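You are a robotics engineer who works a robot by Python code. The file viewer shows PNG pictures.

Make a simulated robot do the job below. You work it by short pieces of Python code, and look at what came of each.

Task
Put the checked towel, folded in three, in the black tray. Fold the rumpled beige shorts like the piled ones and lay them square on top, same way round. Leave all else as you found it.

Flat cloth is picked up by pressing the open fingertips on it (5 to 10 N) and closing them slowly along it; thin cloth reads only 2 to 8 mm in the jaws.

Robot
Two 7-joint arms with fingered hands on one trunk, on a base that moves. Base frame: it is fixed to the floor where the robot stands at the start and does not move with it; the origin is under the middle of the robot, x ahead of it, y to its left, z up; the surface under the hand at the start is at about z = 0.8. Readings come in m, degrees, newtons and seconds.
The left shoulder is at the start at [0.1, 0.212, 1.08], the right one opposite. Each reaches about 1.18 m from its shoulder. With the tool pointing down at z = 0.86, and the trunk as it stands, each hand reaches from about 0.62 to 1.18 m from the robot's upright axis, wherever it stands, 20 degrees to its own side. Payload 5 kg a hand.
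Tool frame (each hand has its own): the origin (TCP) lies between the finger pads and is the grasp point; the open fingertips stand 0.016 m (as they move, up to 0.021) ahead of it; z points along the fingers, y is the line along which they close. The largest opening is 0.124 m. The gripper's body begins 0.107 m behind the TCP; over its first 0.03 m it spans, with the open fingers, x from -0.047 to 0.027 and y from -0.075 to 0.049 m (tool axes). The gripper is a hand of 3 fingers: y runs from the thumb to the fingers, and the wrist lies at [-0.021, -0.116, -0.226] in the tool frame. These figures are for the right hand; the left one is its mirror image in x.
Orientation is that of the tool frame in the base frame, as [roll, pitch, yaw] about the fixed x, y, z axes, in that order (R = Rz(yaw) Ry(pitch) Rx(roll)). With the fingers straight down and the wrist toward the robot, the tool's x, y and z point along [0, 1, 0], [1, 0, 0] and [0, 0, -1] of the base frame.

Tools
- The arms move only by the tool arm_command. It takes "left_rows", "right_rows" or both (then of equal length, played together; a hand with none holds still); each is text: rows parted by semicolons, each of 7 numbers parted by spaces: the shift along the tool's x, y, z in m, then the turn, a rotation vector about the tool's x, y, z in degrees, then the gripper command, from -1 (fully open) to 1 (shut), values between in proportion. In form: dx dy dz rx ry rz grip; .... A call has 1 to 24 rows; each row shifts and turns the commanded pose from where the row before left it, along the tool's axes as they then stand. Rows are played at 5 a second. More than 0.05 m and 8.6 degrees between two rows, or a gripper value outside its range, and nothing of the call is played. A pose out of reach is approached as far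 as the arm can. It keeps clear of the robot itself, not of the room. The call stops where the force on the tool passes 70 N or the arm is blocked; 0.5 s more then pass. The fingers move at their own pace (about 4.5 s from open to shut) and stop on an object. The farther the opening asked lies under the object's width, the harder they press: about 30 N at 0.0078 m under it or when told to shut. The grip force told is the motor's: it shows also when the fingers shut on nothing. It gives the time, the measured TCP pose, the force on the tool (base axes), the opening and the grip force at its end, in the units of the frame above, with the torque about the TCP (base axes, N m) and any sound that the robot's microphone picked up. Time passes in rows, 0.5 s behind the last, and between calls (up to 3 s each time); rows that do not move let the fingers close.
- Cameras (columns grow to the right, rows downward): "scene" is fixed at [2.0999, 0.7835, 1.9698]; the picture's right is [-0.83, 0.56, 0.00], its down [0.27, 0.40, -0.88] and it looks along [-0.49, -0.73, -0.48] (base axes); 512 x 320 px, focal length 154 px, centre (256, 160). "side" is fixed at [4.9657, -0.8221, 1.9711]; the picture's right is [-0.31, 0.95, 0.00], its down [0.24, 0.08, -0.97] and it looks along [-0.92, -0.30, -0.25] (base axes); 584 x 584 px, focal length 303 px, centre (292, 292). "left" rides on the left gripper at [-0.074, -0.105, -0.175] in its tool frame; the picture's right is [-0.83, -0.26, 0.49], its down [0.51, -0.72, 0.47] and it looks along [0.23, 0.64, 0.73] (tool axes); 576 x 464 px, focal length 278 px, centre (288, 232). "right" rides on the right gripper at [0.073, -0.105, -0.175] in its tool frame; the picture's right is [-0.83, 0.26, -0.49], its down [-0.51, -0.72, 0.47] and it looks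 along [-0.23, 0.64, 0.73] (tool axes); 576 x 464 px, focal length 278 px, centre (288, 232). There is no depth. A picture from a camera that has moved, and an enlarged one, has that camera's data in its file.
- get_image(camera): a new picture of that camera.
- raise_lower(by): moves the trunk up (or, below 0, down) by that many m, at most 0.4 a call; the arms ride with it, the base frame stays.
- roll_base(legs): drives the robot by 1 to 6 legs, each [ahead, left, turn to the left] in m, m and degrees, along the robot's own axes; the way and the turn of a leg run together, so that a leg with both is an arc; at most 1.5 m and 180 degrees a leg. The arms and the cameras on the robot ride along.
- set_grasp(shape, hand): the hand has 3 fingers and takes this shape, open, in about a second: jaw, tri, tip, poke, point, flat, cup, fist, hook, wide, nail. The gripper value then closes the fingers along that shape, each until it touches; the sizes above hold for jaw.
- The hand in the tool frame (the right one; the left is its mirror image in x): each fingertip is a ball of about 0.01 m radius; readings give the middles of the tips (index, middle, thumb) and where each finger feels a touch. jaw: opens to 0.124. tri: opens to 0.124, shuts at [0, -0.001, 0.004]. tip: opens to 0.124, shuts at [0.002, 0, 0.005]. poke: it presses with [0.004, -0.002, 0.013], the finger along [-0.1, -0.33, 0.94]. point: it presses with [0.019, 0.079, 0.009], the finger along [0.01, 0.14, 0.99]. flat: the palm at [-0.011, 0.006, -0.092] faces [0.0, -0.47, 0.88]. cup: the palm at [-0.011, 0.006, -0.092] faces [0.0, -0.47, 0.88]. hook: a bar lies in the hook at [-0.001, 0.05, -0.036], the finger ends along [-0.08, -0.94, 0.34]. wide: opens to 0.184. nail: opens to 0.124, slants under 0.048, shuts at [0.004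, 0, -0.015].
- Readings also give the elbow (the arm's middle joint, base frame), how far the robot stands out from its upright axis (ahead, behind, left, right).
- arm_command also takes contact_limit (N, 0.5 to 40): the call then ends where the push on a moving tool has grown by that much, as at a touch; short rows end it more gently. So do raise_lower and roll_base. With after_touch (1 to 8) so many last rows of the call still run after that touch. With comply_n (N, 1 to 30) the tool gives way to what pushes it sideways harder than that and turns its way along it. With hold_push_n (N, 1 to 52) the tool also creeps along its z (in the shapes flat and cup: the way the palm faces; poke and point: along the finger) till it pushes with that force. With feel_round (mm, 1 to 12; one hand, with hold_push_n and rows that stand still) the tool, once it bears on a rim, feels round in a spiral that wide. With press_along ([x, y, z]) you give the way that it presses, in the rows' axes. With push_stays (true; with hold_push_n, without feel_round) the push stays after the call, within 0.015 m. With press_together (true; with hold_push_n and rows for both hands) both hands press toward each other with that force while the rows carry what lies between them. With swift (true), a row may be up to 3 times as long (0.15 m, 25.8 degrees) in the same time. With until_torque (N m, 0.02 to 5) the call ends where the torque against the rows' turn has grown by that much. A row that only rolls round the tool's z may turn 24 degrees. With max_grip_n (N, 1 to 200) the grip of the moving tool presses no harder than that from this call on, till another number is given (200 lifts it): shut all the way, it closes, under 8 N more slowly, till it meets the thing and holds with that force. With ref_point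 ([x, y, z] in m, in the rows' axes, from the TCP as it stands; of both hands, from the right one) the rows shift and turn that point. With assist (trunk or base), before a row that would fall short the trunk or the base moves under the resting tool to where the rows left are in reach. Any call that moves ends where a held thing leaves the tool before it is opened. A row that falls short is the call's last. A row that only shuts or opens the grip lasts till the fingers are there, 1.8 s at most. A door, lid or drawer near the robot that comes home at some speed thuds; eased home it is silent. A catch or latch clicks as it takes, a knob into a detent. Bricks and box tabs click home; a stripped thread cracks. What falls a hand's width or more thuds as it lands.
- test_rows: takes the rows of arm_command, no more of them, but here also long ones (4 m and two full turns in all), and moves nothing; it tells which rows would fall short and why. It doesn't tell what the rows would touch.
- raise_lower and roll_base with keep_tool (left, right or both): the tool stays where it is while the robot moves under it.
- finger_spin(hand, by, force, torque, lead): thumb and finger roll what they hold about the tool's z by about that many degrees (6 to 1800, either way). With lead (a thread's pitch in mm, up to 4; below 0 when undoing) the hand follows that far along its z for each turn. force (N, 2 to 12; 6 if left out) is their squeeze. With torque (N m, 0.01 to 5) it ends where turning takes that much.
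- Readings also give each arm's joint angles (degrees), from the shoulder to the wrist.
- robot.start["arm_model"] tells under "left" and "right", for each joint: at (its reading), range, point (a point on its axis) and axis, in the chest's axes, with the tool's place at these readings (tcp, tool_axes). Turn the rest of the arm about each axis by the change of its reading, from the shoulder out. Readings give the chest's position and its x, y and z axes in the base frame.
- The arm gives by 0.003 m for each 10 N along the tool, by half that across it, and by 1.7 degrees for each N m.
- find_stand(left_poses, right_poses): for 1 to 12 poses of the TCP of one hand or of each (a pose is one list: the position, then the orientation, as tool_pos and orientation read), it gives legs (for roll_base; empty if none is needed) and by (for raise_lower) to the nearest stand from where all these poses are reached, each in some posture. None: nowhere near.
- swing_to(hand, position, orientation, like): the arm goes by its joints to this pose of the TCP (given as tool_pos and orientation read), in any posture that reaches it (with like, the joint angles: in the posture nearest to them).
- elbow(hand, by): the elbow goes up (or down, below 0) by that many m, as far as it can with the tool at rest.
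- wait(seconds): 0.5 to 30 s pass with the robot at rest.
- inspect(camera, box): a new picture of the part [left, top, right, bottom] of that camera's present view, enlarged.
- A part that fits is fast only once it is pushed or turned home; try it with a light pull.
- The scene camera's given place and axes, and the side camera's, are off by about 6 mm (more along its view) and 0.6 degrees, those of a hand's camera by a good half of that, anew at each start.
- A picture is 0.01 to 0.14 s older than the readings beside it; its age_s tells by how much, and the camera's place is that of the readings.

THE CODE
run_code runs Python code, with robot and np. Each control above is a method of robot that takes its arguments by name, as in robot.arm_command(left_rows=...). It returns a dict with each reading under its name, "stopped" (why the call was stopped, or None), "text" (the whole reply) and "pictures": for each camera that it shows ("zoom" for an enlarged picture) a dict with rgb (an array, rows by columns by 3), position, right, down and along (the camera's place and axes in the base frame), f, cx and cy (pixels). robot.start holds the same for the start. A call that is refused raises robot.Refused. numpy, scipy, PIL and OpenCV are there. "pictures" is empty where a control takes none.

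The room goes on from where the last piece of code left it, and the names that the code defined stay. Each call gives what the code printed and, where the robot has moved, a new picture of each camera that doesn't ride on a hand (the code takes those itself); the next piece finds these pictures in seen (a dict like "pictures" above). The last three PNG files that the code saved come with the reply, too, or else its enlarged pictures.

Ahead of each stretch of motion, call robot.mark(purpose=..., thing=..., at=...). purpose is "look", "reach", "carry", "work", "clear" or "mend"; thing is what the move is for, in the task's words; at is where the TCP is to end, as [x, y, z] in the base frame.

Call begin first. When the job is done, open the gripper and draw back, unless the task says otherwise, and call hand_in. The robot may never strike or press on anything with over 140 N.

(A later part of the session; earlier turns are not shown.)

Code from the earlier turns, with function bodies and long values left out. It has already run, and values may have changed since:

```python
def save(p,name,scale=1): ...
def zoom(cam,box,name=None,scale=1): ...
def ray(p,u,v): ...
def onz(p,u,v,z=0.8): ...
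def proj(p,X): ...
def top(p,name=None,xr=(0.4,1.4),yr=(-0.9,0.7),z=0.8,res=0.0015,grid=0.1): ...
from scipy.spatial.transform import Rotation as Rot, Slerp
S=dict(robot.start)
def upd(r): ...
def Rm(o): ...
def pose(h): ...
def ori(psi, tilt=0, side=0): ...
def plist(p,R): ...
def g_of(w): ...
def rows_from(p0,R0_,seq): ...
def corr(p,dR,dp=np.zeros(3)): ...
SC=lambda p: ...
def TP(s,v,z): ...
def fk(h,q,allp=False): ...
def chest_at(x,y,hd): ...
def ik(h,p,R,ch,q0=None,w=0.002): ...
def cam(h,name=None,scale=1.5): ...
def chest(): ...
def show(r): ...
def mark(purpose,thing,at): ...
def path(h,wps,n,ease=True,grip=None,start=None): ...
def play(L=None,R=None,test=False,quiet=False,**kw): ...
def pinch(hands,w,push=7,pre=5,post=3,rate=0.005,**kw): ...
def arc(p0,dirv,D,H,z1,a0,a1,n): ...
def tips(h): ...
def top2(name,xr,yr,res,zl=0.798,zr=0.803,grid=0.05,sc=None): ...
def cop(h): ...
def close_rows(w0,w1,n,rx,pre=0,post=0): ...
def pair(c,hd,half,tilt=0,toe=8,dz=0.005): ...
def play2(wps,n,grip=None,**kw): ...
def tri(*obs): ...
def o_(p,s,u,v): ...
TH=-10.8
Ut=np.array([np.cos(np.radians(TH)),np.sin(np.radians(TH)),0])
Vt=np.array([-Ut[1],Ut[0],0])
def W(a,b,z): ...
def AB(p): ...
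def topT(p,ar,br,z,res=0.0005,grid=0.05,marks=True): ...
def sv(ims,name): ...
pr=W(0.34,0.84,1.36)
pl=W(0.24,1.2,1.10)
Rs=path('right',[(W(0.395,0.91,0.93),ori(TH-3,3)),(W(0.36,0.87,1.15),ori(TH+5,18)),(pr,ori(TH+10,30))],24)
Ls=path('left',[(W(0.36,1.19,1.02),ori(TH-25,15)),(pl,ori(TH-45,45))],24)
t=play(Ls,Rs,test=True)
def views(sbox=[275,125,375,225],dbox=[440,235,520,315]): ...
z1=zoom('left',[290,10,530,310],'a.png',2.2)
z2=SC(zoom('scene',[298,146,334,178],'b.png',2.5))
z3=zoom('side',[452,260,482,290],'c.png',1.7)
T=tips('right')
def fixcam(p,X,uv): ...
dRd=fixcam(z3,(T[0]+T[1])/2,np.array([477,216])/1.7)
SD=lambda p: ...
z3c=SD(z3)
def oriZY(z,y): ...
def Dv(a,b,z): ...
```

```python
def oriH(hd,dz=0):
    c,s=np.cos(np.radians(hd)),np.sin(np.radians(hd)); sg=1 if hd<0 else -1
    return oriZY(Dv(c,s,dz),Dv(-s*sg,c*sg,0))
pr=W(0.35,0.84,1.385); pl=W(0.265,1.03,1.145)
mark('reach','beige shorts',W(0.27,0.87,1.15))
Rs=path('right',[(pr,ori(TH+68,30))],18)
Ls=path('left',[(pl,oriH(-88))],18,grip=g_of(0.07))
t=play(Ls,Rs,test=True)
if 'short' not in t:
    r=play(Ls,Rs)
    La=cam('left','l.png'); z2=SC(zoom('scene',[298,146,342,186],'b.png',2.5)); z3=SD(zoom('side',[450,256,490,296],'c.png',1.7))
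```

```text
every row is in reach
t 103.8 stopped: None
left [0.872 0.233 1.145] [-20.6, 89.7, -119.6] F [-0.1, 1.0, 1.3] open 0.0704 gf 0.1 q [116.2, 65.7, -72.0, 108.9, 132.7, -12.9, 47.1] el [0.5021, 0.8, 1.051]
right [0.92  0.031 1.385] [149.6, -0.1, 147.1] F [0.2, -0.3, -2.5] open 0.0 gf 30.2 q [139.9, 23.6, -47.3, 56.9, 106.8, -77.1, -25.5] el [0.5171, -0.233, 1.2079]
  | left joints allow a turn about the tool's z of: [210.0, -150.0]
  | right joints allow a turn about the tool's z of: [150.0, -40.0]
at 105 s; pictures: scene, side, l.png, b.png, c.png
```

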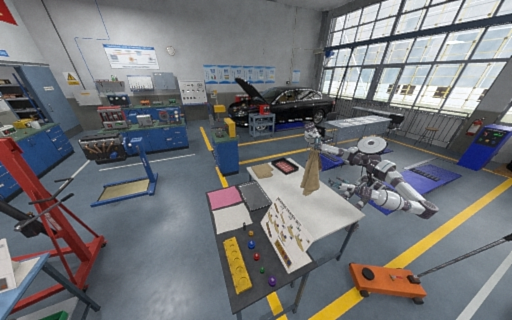

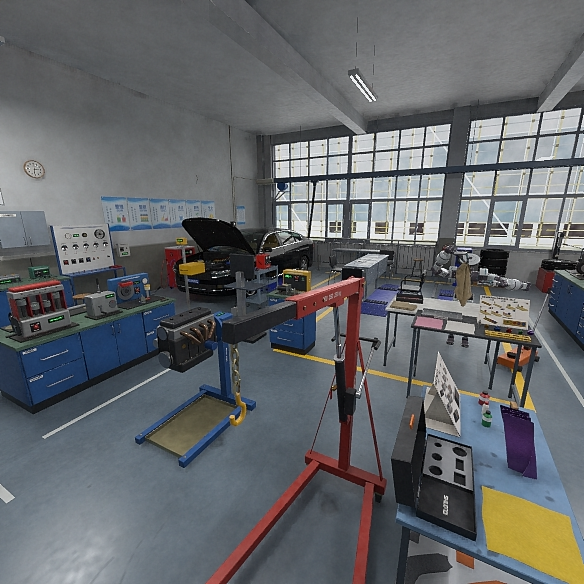

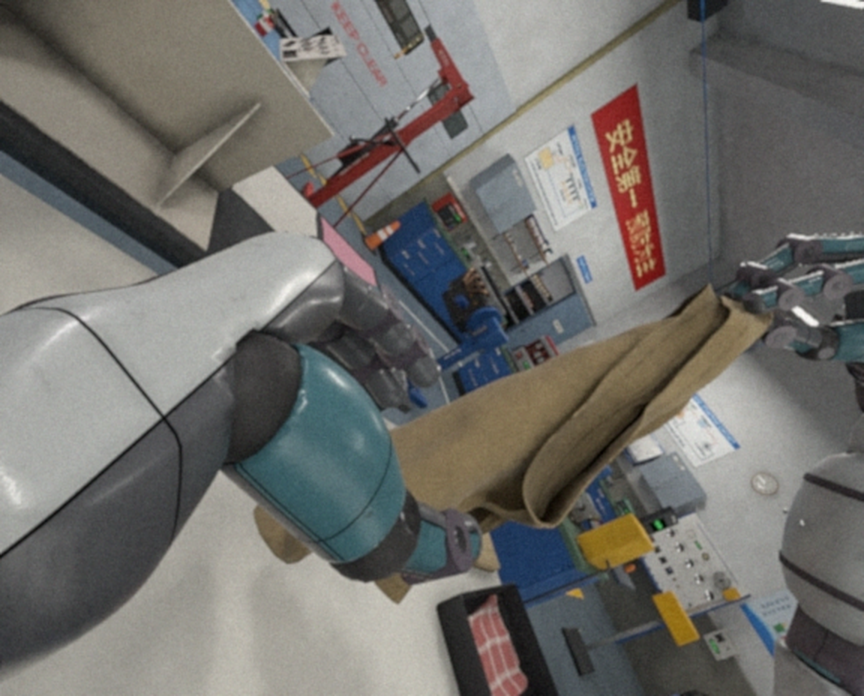

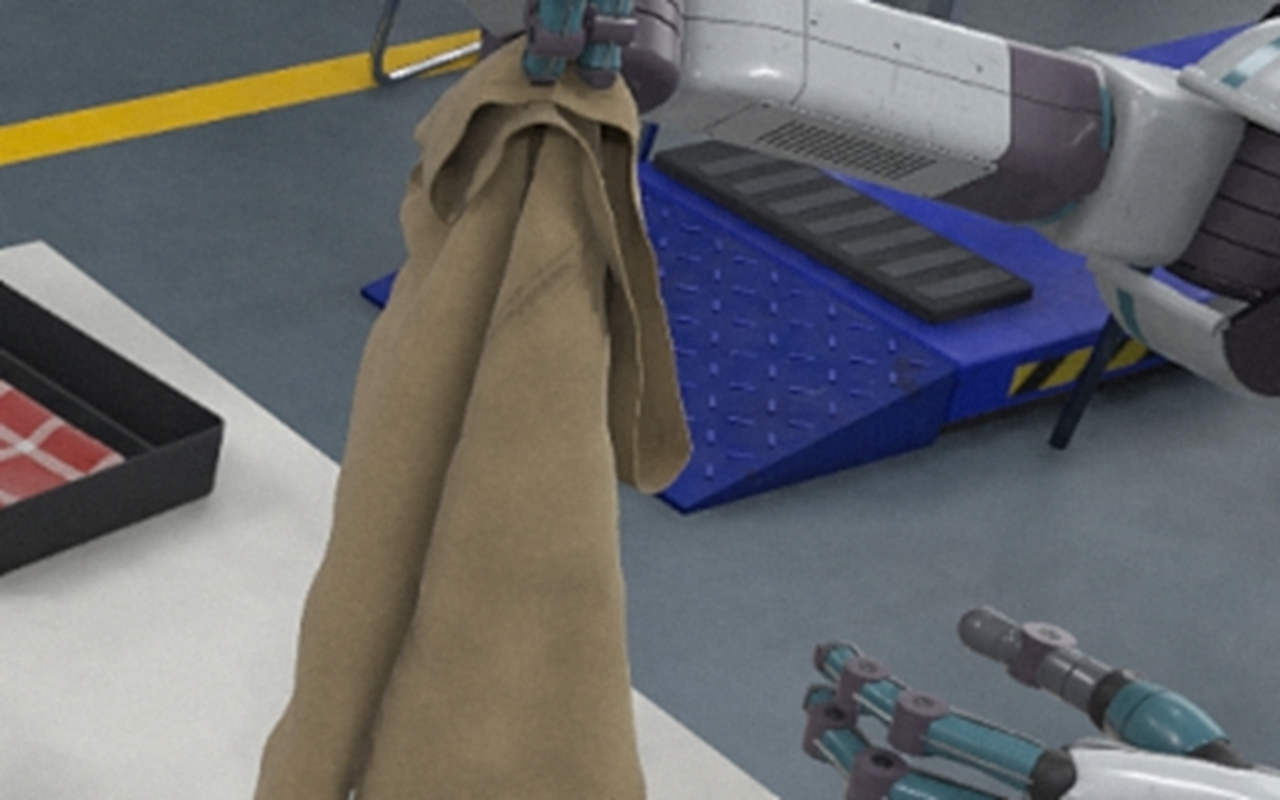

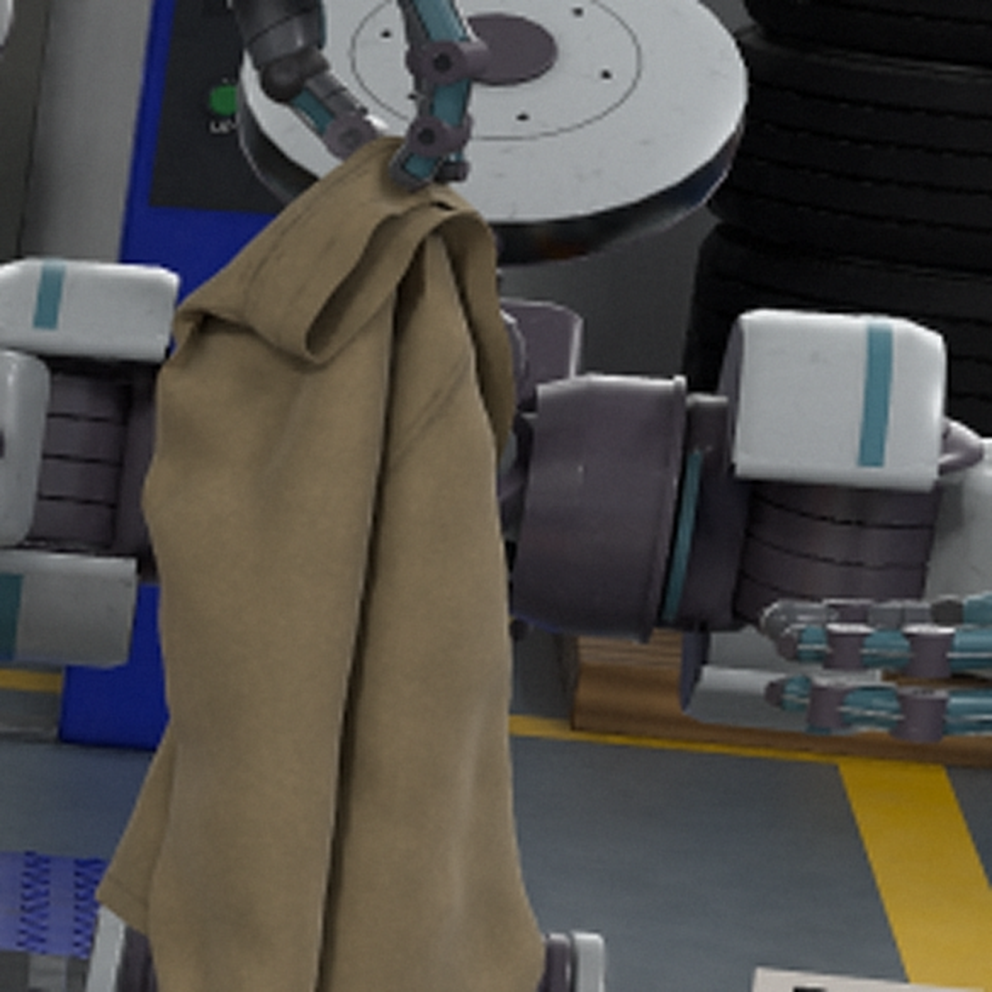

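```python
z1=zoom('left',[305,255,425,365],'a.png',2)
z2=SC(zoom('scene',[310,156,330,176],'b.png',2))
```

```text
at 105 s; pictures: a.png, b.png
```

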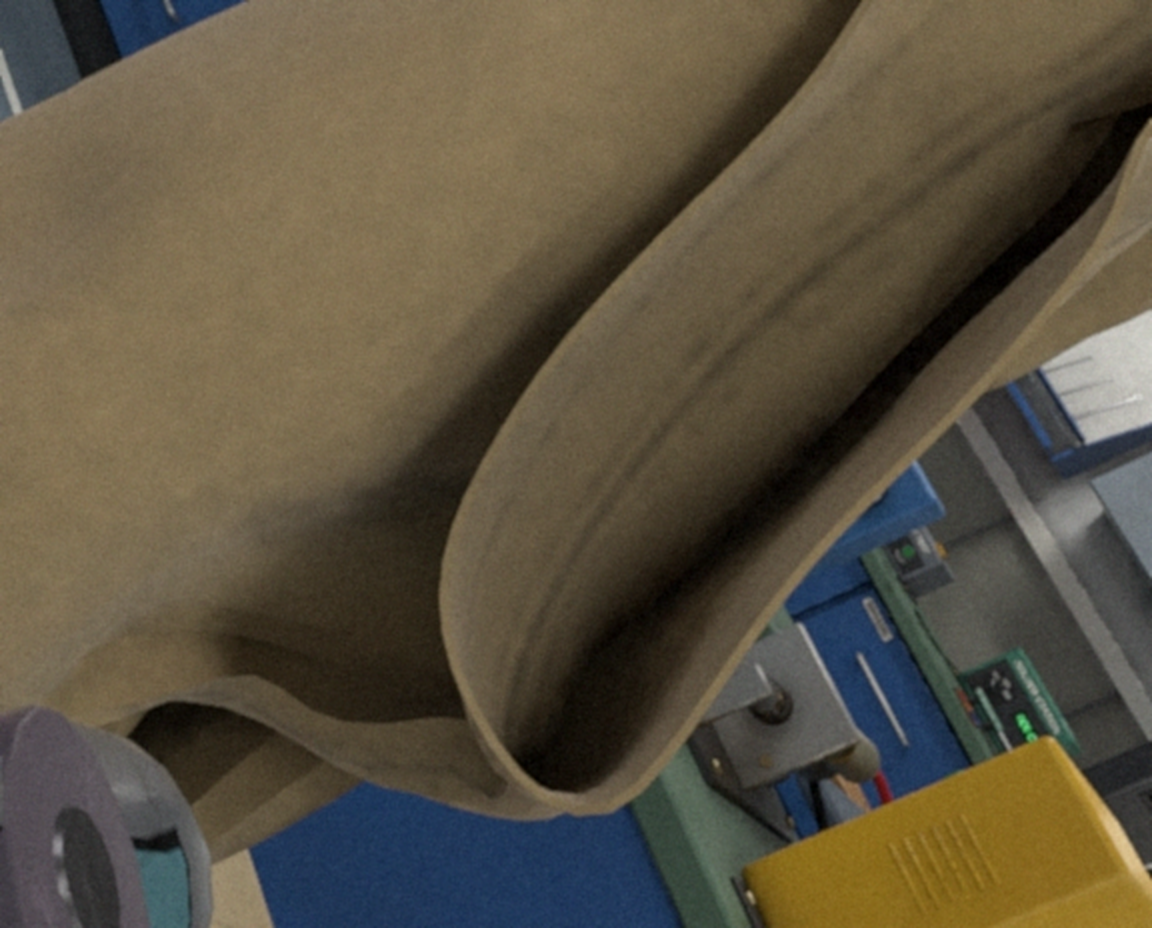

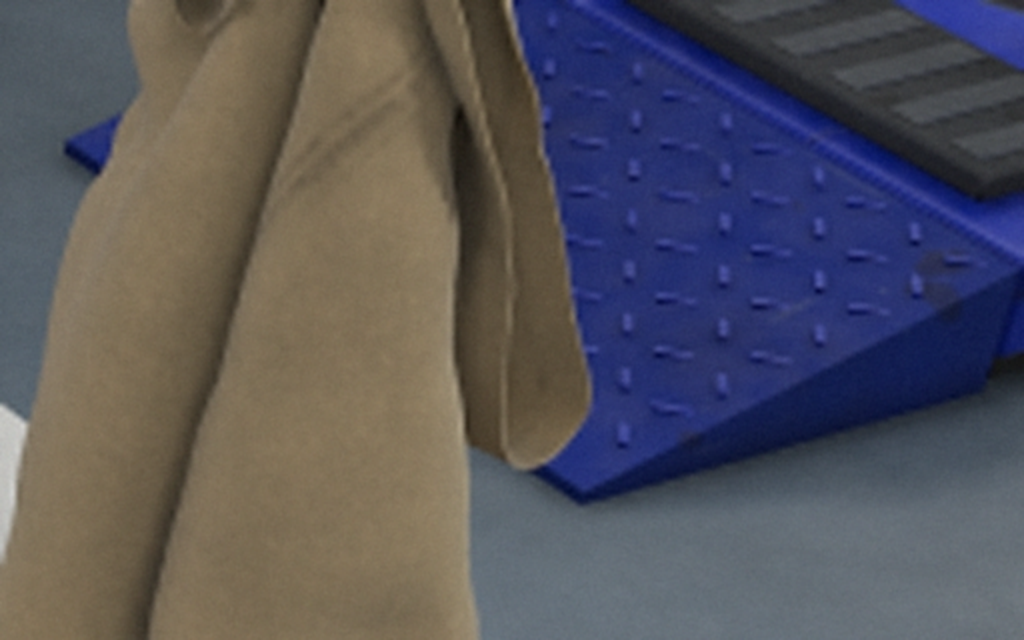

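```python
def dense(P,n=20):
    P=np.array(P,float); return np.vstack([np.linspace(P[i],P[i+1],n,endpoint=False) for i in range(len(P)-1)]+[P[-1:]])
def match(p1,s1,pts,p2,s2,poly):
    D=dense(poly)
    for u,v in pts:
        best=min((tri((p1,u/s1,v/s1),(p2,a/s2,b/s2))[::-1]+((a,b),) for a,b in D),key=lambda t:t[0])
        print((u,v),'->',np.round(best[2]),AB(best[1]),round(best[0],4))
outer=[(1150,130),(1080,270),(980,390),(860,510),(750,640),(680,745),(630,800),(580,810)]
inner=[(860,10),(790,100),(680,215),(560,350),(480,465),(443,580),(455,680),(500,755),(580,808)]
print('outer'); match(z2,2,[(545,140),(570,280),(590,385),(580,430)],z1,2,outer)
print('inner'); match(z2,2,[(505,210),(510,320),(503,420),(525,468),(560,455)],z1,2,inner)
```

```text
outer
(545, 140) -> [1150.  130.] [0.294 0.87  1.26 ] 0.0001
(570, 280) -> [878. 492.] [0.267 0.868 1.205] 0.0001
(590, 385) -> [655. 772.] [0.247 0.868 1.161] 0.0
(580, 430) -> [580. 810.] [0.247 0.868 1.148] 0.0023
inner
(505, 210) -> [860.  10.] [0.319 0.883 1.242] 0.0064
(510, 320) -> [730. 163.] [0.309 0.886 1.21 ] 0.0002
(503, 420) -> [524. 771.] [0.259 0.849 1.141] 0.0
(525, 468) -> [443. 580.] [0.279 0.878 1.146] 0.0011
(560, 455) -> [475. 714.] [0.261 0.875 1.144] 0.0
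at 105 s; pictures: none, as the robot has not moved
```

```python
Ls=path('left',[(W(0.268,0.93,1.163),oriH(-86)),(W(0.271,0.853,1.166),oriH(-85))],10,grip=g_of(0.07))
r=play(Ls,None)
La=cam('left','l.png'); z2=SC(zoom('scene',[306,152,336,182],'b.png',2))
```

```text
t 108.0 stopped: None
left [0.846 0.059 1.165] [27.5, 90.0, -68.1] F [-0.2, 1.0, 1.4] open 0.0704 gf 0.1 q [159.3, 45.0, -123.7, 112.8, 141.1, 19.4, 58.4] el [0.568, 0.6809, 1.2592]
right [0.92  0.031 1.385] [149.7, -0.1, 147.1] F [-0.1, -0.3, -2.6] open 0.0 gf 29.8 q [139.8, 23.6, -47.3, 57.0, 106.7, -77.0, -25.4] el [0.5171, -0.233, 1.2079]
  | left joints allow a turn about the tool's z of: [320.0, -20.0]
at 109 s; pictures: scene, side, l.png, b.png
```

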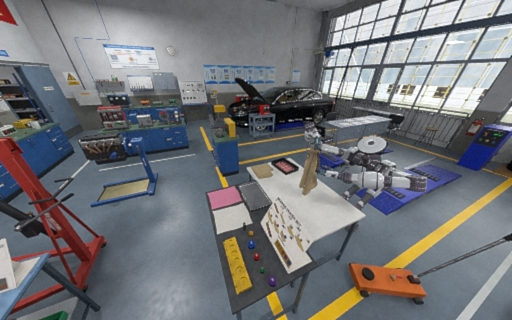

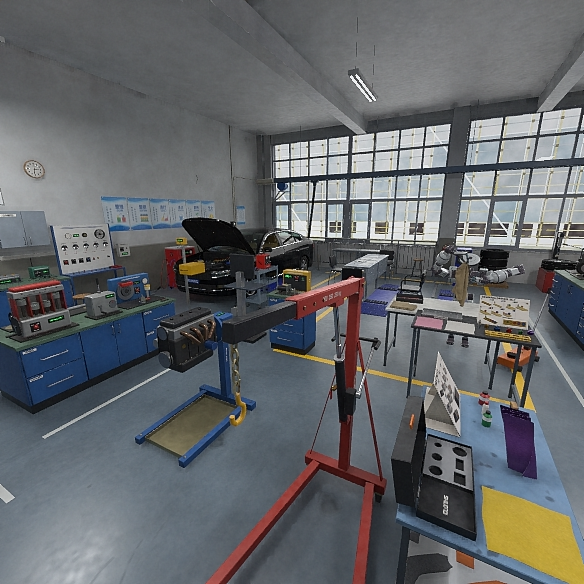

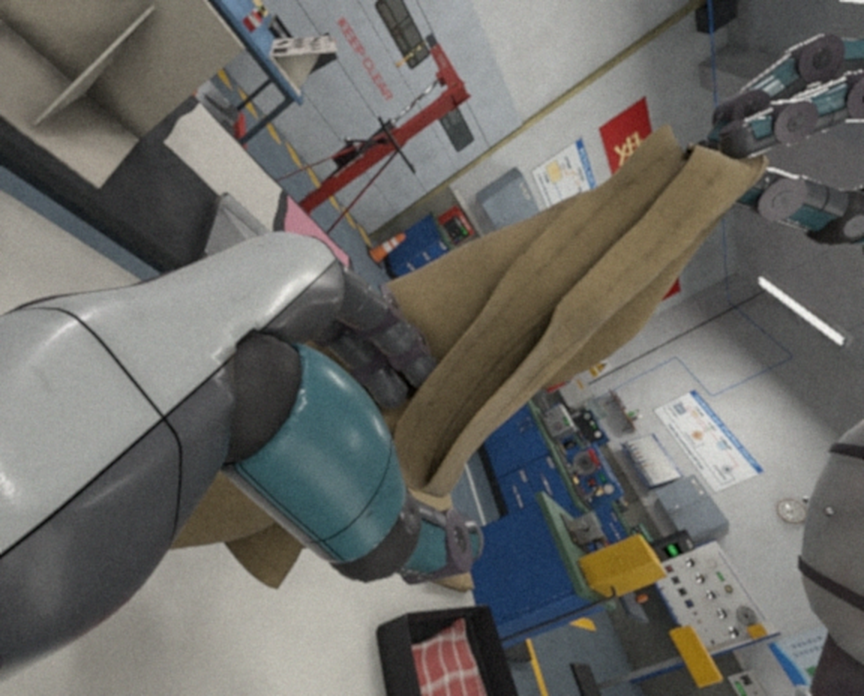

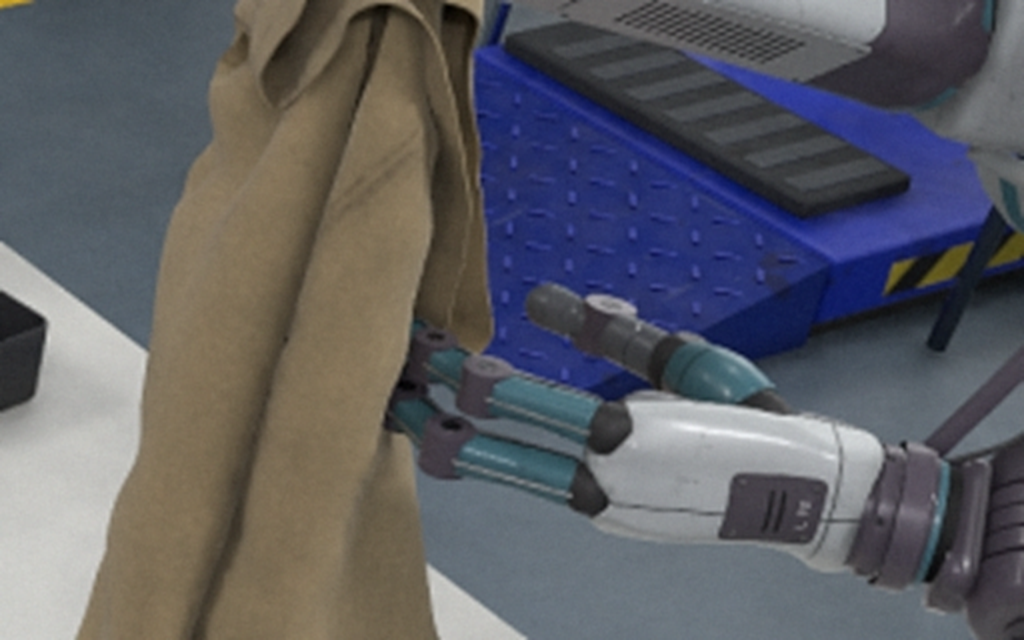

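```python
X,e=tri(o_(La,1.5,440,495),o_(z2,2,489,343)); print(AB(X),e,[AB(t) for t in tips('left')])
p0,R0_=pose('left')
p1=p0+Dv(0.002,-0.004,0.003)
Ls=path('left',[(p1,R0_)],4,grip=1); Ls+=[Ls[-1]]*4
mark('work','beige shorts',p1)
r=play(Ls,None)
print(S['left_fingertips'])
La=cam('left','l.png'); z2=SC(zoom('scene',[306,152,336,182],'b.png',2)); zoom('left',[220,230,380,370],'a.png',1.6);
```

```text
[0.249 0.838 1.151] 0.005243523593439996 [array([0.316, 0.854, 1.174]), array([0.317, 0.854, 1.149]), array([0.227, 0.847, 1.165])]
t 111.1 stopped: None
left [0.846 0.054 1.168] [176.3, 89.9, 80.7] F [-0.1, 0.9, 1.3] open 0.016 gf 0.0 q [159.5, 44.4, -123.7, 112.5, 141.6, 19.5, 58.4] el [0.569, 0.6769, 1.2618]
right [0.92  0.031 1.385] [149.7, -0.1, 147.1] F [-0.2, -0.2, -2.7] open 0.0 gf 29.7 q [139.8, 23.6, -47.3, 57.0, 106.7, -77.0, -25.4] el [0.5171, -0.233, 1.2079]
  | left_mean force: [-0.15, 0.89, 1.38]
  | right_mean force: [-0.13, -0.25, -2.64]
  | left joints allow a turn about the tool's z of: [320.0, -20.0]
[[-0.0086, 0.0131, 0.0062], [0.0154, 0.0174, 0.0057], [0.0, -0.0231, 0.0037]]
at 112 s; pictures: scene, side, l.png, b.png, a.png
```

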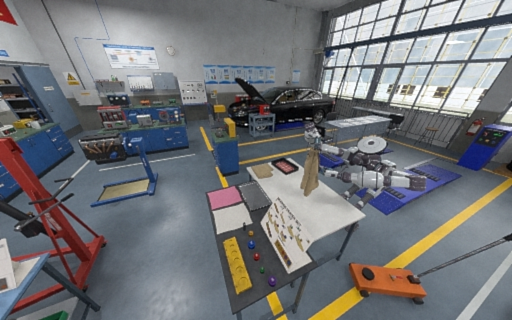

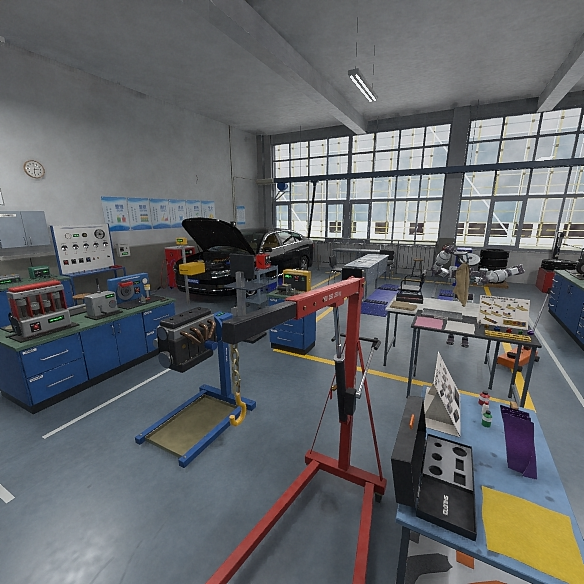

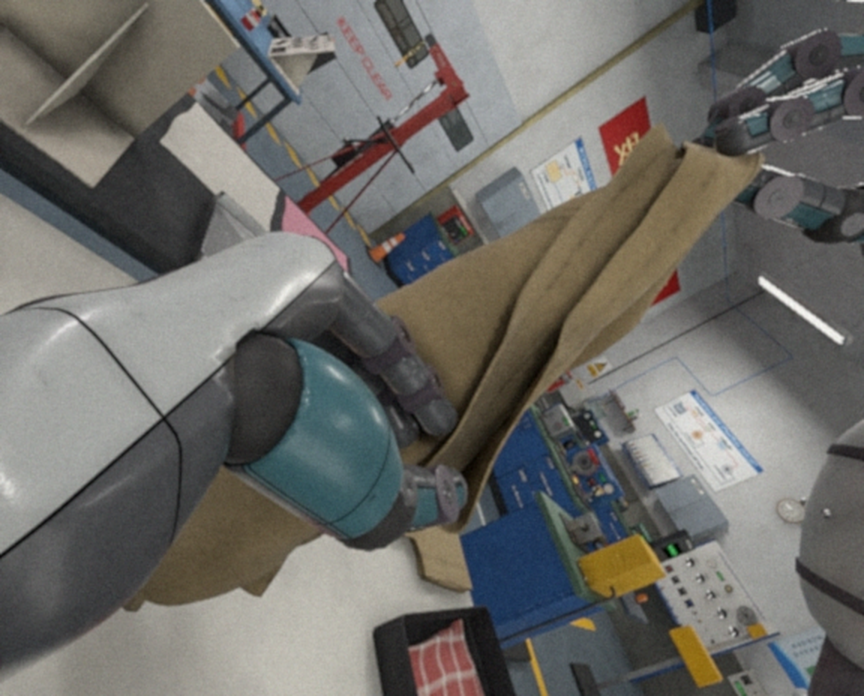

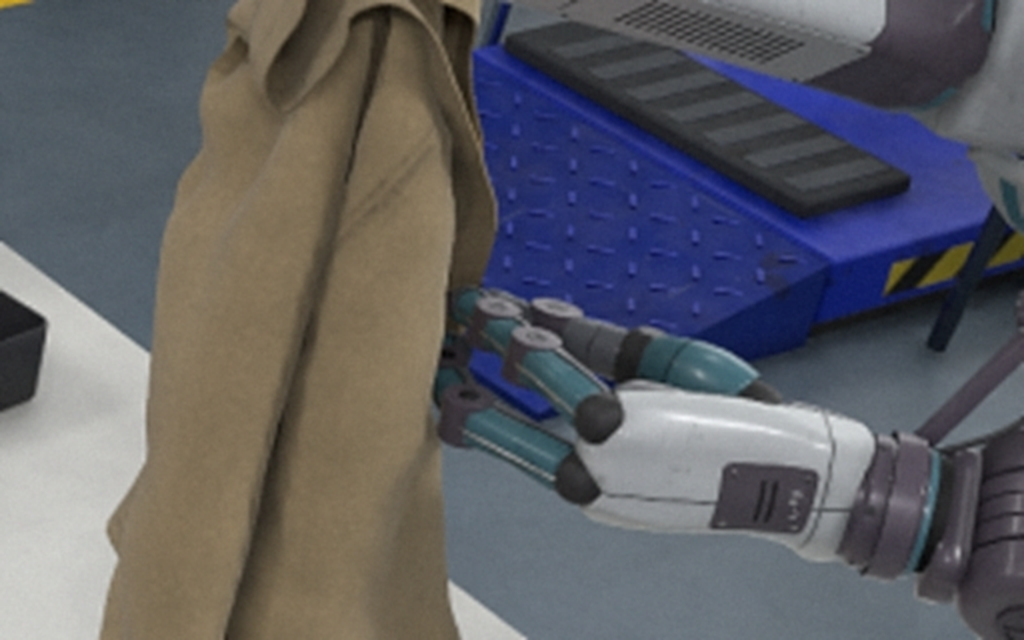

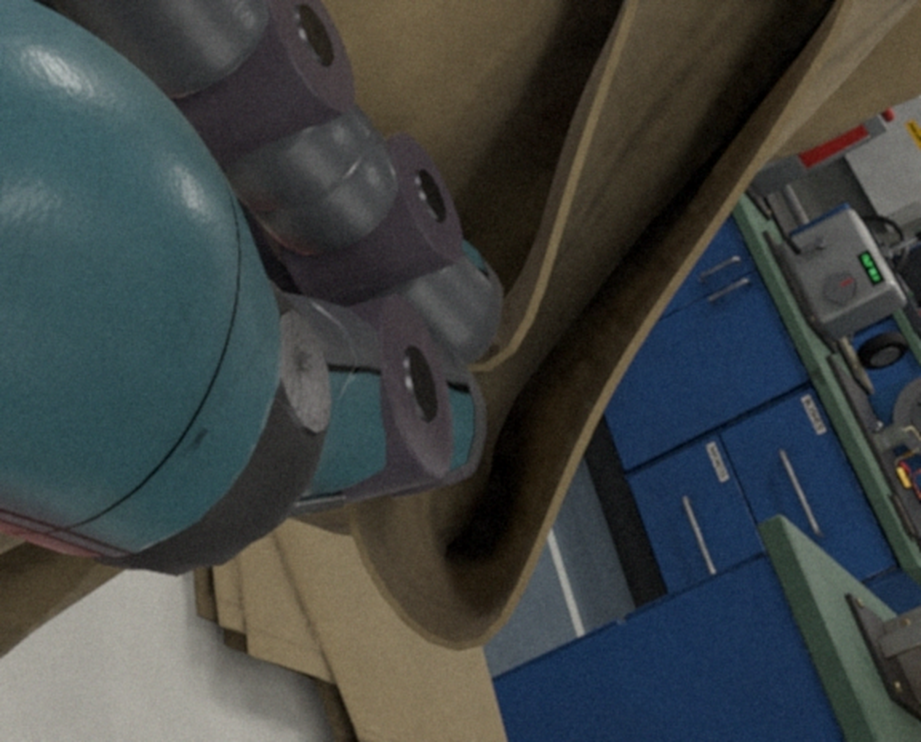

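```python
Ra=cam('right','r.png'); z1=zoom('left',[220,230,380,370])
print(proj(Ra,tips('left'))*1.5)
z3=SD(zoom('side',[455,262,485,292],'c.png',1.7))
```

```text
[[153.896 659.445]
 [148.169 678.582]
 [ 71.568 675.985]]
at 114 s; pictures: r.png, c.png
```

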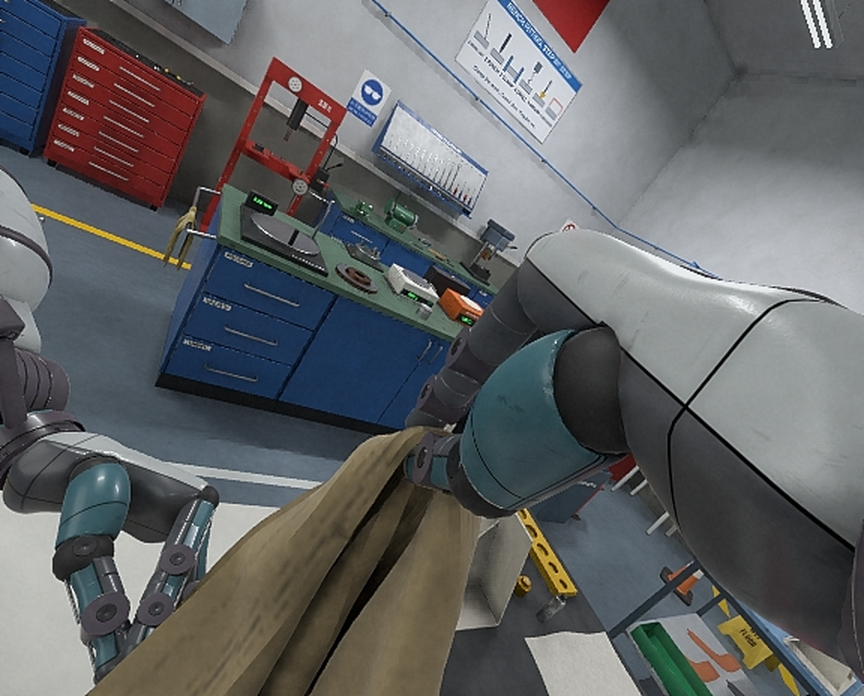

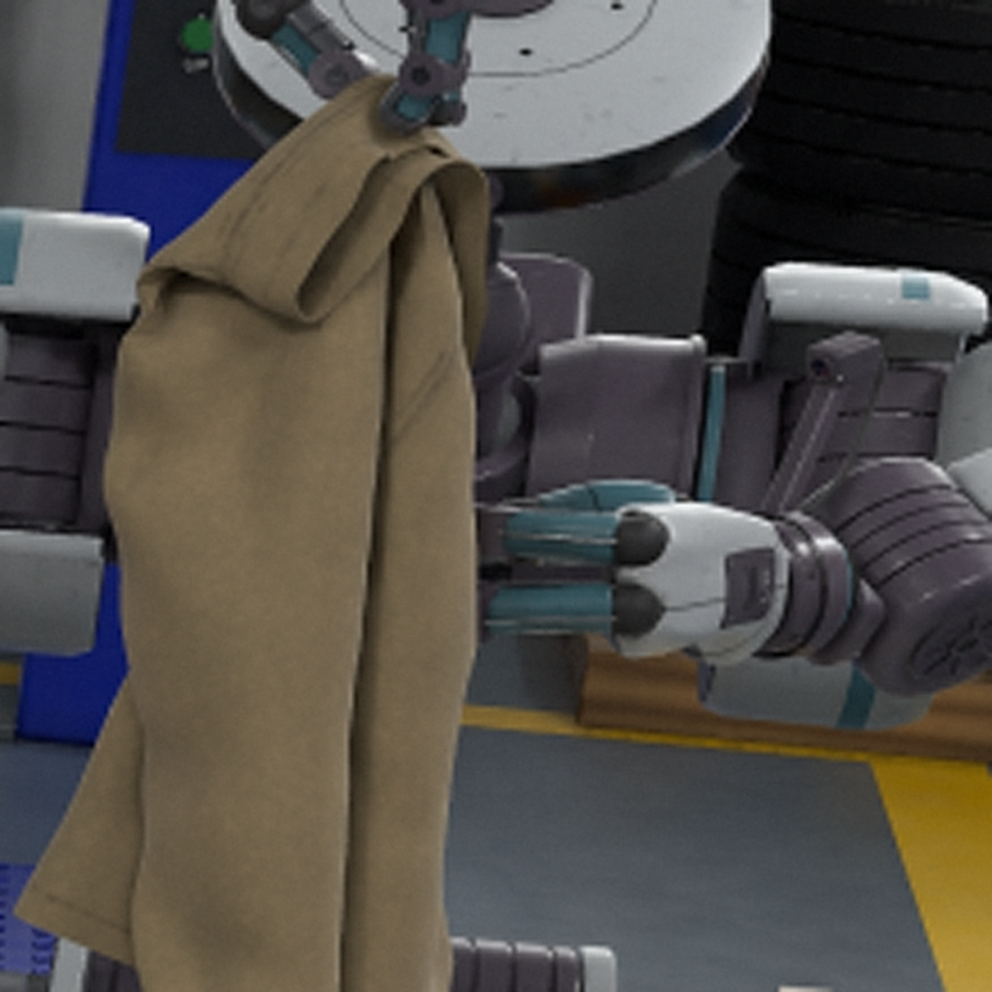

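```python
for z in(1.145,1.15,1.155): print('crease',AB(onz(z1,465/1.6,645/1.6,z)))
def onplane(p,u,v,n,X0):
    o,d=ray(p,u,v); return o+d*((np.array(X0)-o)@n)/(d@n)
for b in(0.82,0.83,0.84,0.85):
    print(b,[AB(onplane(z1,u/1.6,v/1.6,Vt,W(0,b,0))) for u,v in((465,645),(520,590),(600,410),(355,520),(490,365))])
```

```text
crease [0.247 0.798 1.145]
crease [0.242 0.809 1.15 ]
crease [0.237 0.82  1.155]
0.82 [array([0.237, 0.82 , 1.155]), array([0.241, 0.82 , 1.165]), array([0.26 , 0.82 , 1.185]), array([0.262, 0.82 , 1.142]), array([0.275, 0.82 , 1.171])]
0.83 [array([0.233, 0.83 , 1.159]), array([0.236, 0.83 , 1.169]), array([0.254, 0.83 , 1.188]), array([0.257, 0.83 , 1.147]), array([0.269, 0.83 , 1.175])]
0.84 [array([0.228, 0.84 , 1.164]), array([0.231, 0.84 , 1.173]), array([0.249, 0.84 , 1.191]), array([0.251, 0.84 , 1.152]), array([0.263, 0.84 , 1.178])]
0.85 [array([0.224, 0.85 , 1.168]), array([0.227, 0.85 , 1.177]), array([0.243, 0.85 , 1.194]), array([0.245, 0.85 , 1.157]), array([0.256, 0.85 , 1.182])]
at 114 s; pictures: none, as the robot has not moved
```

```python
mark('mend','beige shorts',W(0.256,0.812,1.17))
Ls=path('left',[(W(0.245,0.848,1.170),oriH(-62))],12,grip=g_of(0.07))
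t=play(Ls,None,test=True)
if 'short' not in t:
    r=play(Ls,None)
    La=cam('left','l.png'); z2=SC(zoom('scene',[306,152,336,182],'b.png',2)); Ra=cam('right','r.png')
```

```text
left hand would fall short: row 8, 11 (row 8: joint 1, 5 at its end (1 is at the shoulder); short by 0.004 m and 3.0 degrees; another posture of the arm reaches the last pose; with assist the robot looks for a place from which the rows are in reach)
at 114 s; pictures: scene, side
```

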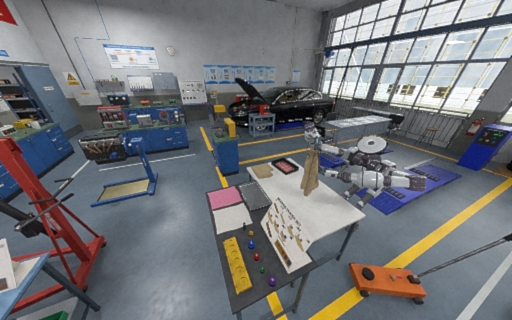

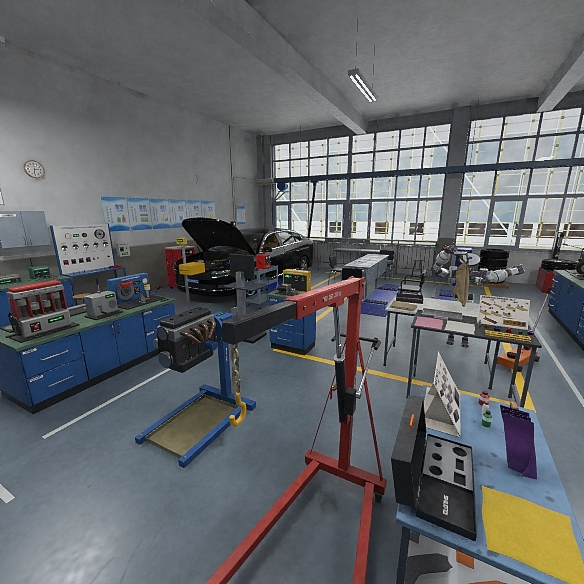

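```python
Ls=path('left',[(W(0.247,0.848,1.170),oriH(-76))],12,grip=g_of(0.07))
t=play(Ls,None,test=True)
play(Ls+path('left',[(W(0.255,0.80,1.170),oriH(-76))],6,start=Ls[-1][:2],grip=g_of(0.07)),None,test=True)
if 'short' not in t:
    r=play(Ls,None)
    La=cam('left','l.png'); z2=SC(zoom('scene',[306,152,336,182],'b.png',2)); Ra=cam('right','r.png')
```

```text
every row is in reach
every row is in reach
t 116.7 stopped: None
left [0.821 0.057 1.17 ] [-109.7, 90.0, 163.1] F [-0.3, 0.7, 1.6] open 0.0683 gf 0.1 q [164.8, 43.3, -127.2, 120.7, 163.7, 32.1, 40.8] el [0.5561, 0.6729, 1.2911]
right [0.92  0.03  1.385] [149.6, -0.1, 147.1] F [-0.2, 0.1, -2.5] open 0.0 gf 30.1 q [139.9, 23.5, -47.3, 56.9, 106.7, -77.1, -25.4] el [0.5171, -0.233, 1.2079]
  | left joints allow a turn about the tool's z of: [300.0, 0.0]
at 118 s; pictures: scene, side, l.png, b.png, r.png
```

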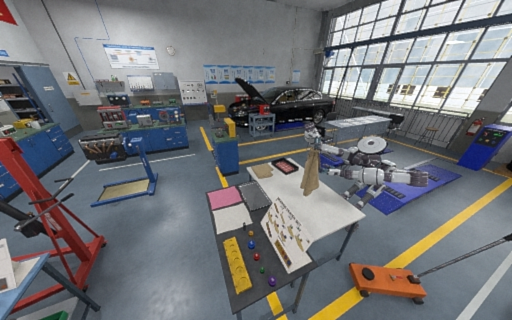

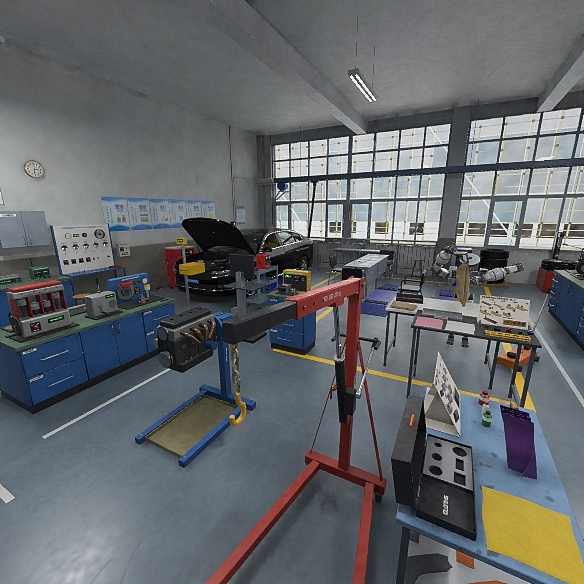

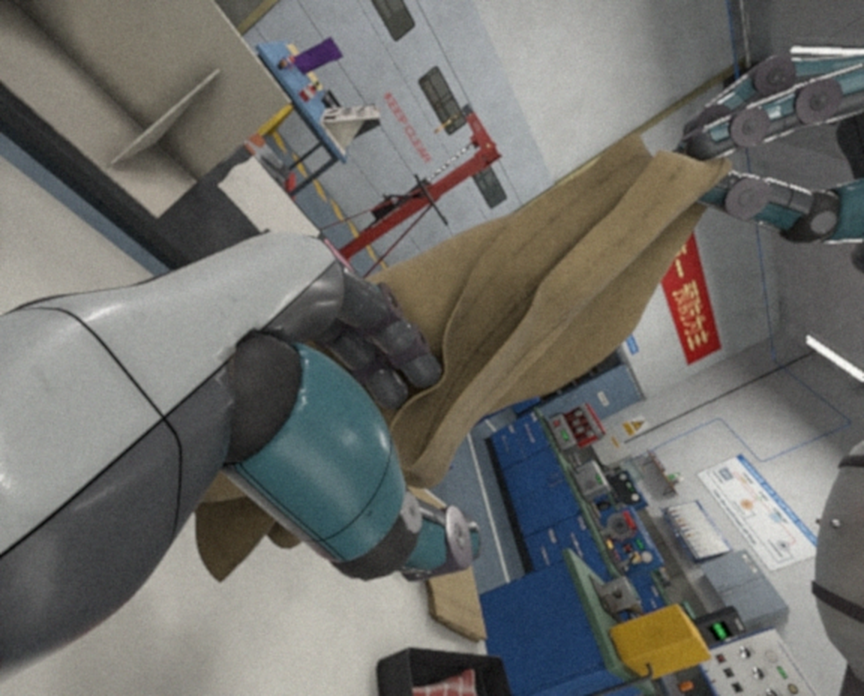

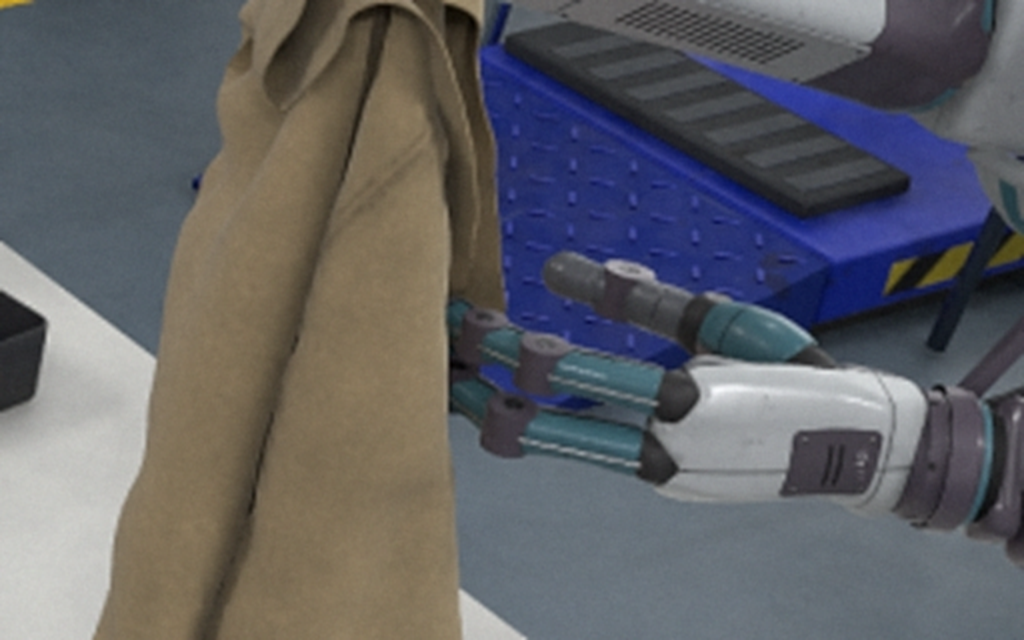

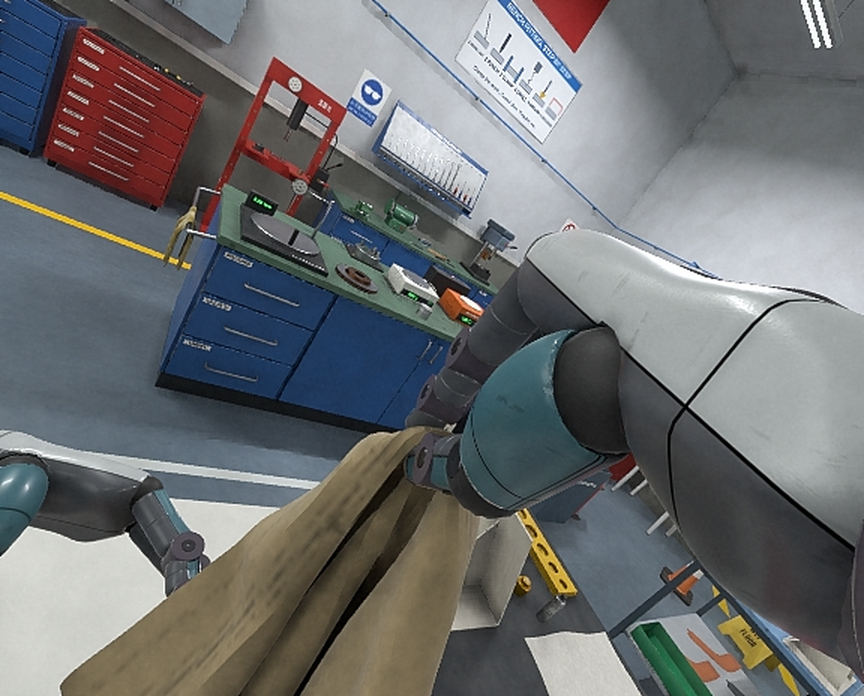

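```python
X,e=tri(o_(La,1.5,430,486),o_(z2,2,505,318),o_(Ra,1.5,62,688)); print(AB(X),e,[AB(t) for t in tips('left')])
X,e=tri(o_(La,1.5,430,486),o_(Ra,1.5,62,688)); print(AB(X),e)
p0,R0_=pose('left'); print(R0_.inv().apply(X-p0))
z1=zoom('left',[220,200,380,350],'a.png',2); zq=zoom('right',[0,330,170,464],'b.png',1.6)
```

```text
[0.24  0.837 1.159] 0.010863712259050452 [array([0.292, 0.853, 1.179]), array([0.291, 0.854, 1.155]), array([0.203, 0.833, 1.17 ])]
[0.24  0.835 1.161] 0.010373217493645635
[ 0.009 -0.01   0.01 ]
at 118 s; pictures: a.png, b.png
```

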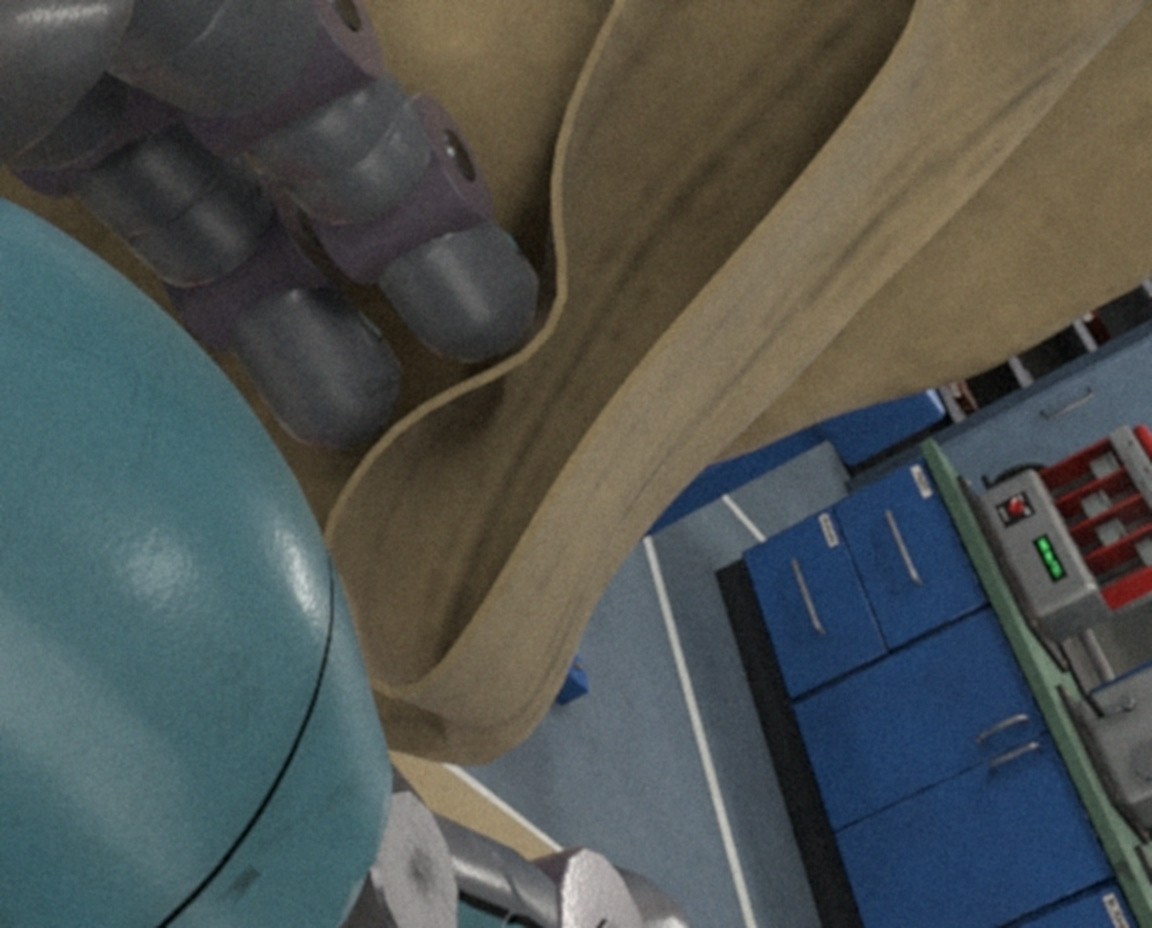

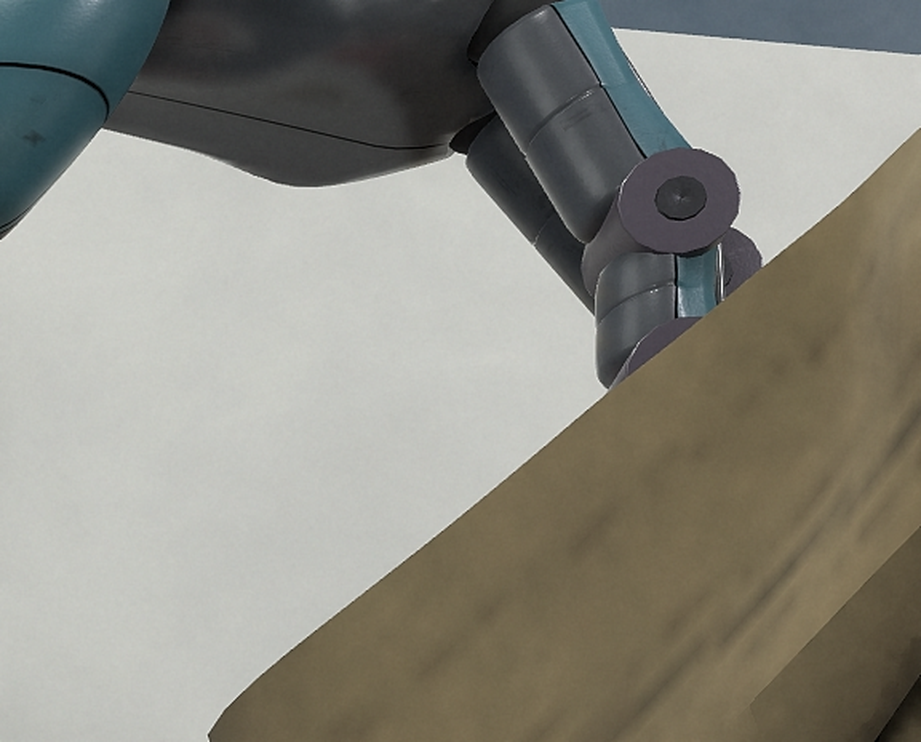

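```python
Rs=path('right',[(pose('right')[0],ori(TH+50,30))],10)
Ls=path('left',[(W(0.262,0.846,1.168),oriH(-78))],10,grip=g_of(0.074))
t=play(Ls,Rs,test=True)
if 'short' not in t:
    r=play(Ls,Rs)
    La=cam('left'); z1=zoom('left',[220,200,380,370],'a.png',2); z2=SC(zoom('scene',[306,152,336,182],'b.png',2)); Ra=cam('right','r.png')
```

```text
every row is in reach
t 120.9 stopped: None
left [0.835 0.053 1.168] [-91.7, 89.9, -179.8] F [-0.3, 0.9, 1.5] open 0.0741 gf 0.0 q [162.7, 43.1, -125.7, 118.0, 161.6, 29.5, 41.8] el [0.5641, 0.67, 1.281]
right [0.92  0.03  1.385] [149.9, -0.2, 129.2] F [0.2, -0.4, -2.5] open 0.0 gf 30.2 q [140.7, 28.9, -52.8, 70.8, 92.7, -68.5, -3.2] el [0.4919, -0.2691, 1.207]
  | left joints allow a turn about the tool's z of: [310.0, -10.0]
  | right joints allow a turn about the tool's z of: [150.0, -60.0]
at 122 s; pictures: scene, side, a.png, b.png, r.png
```

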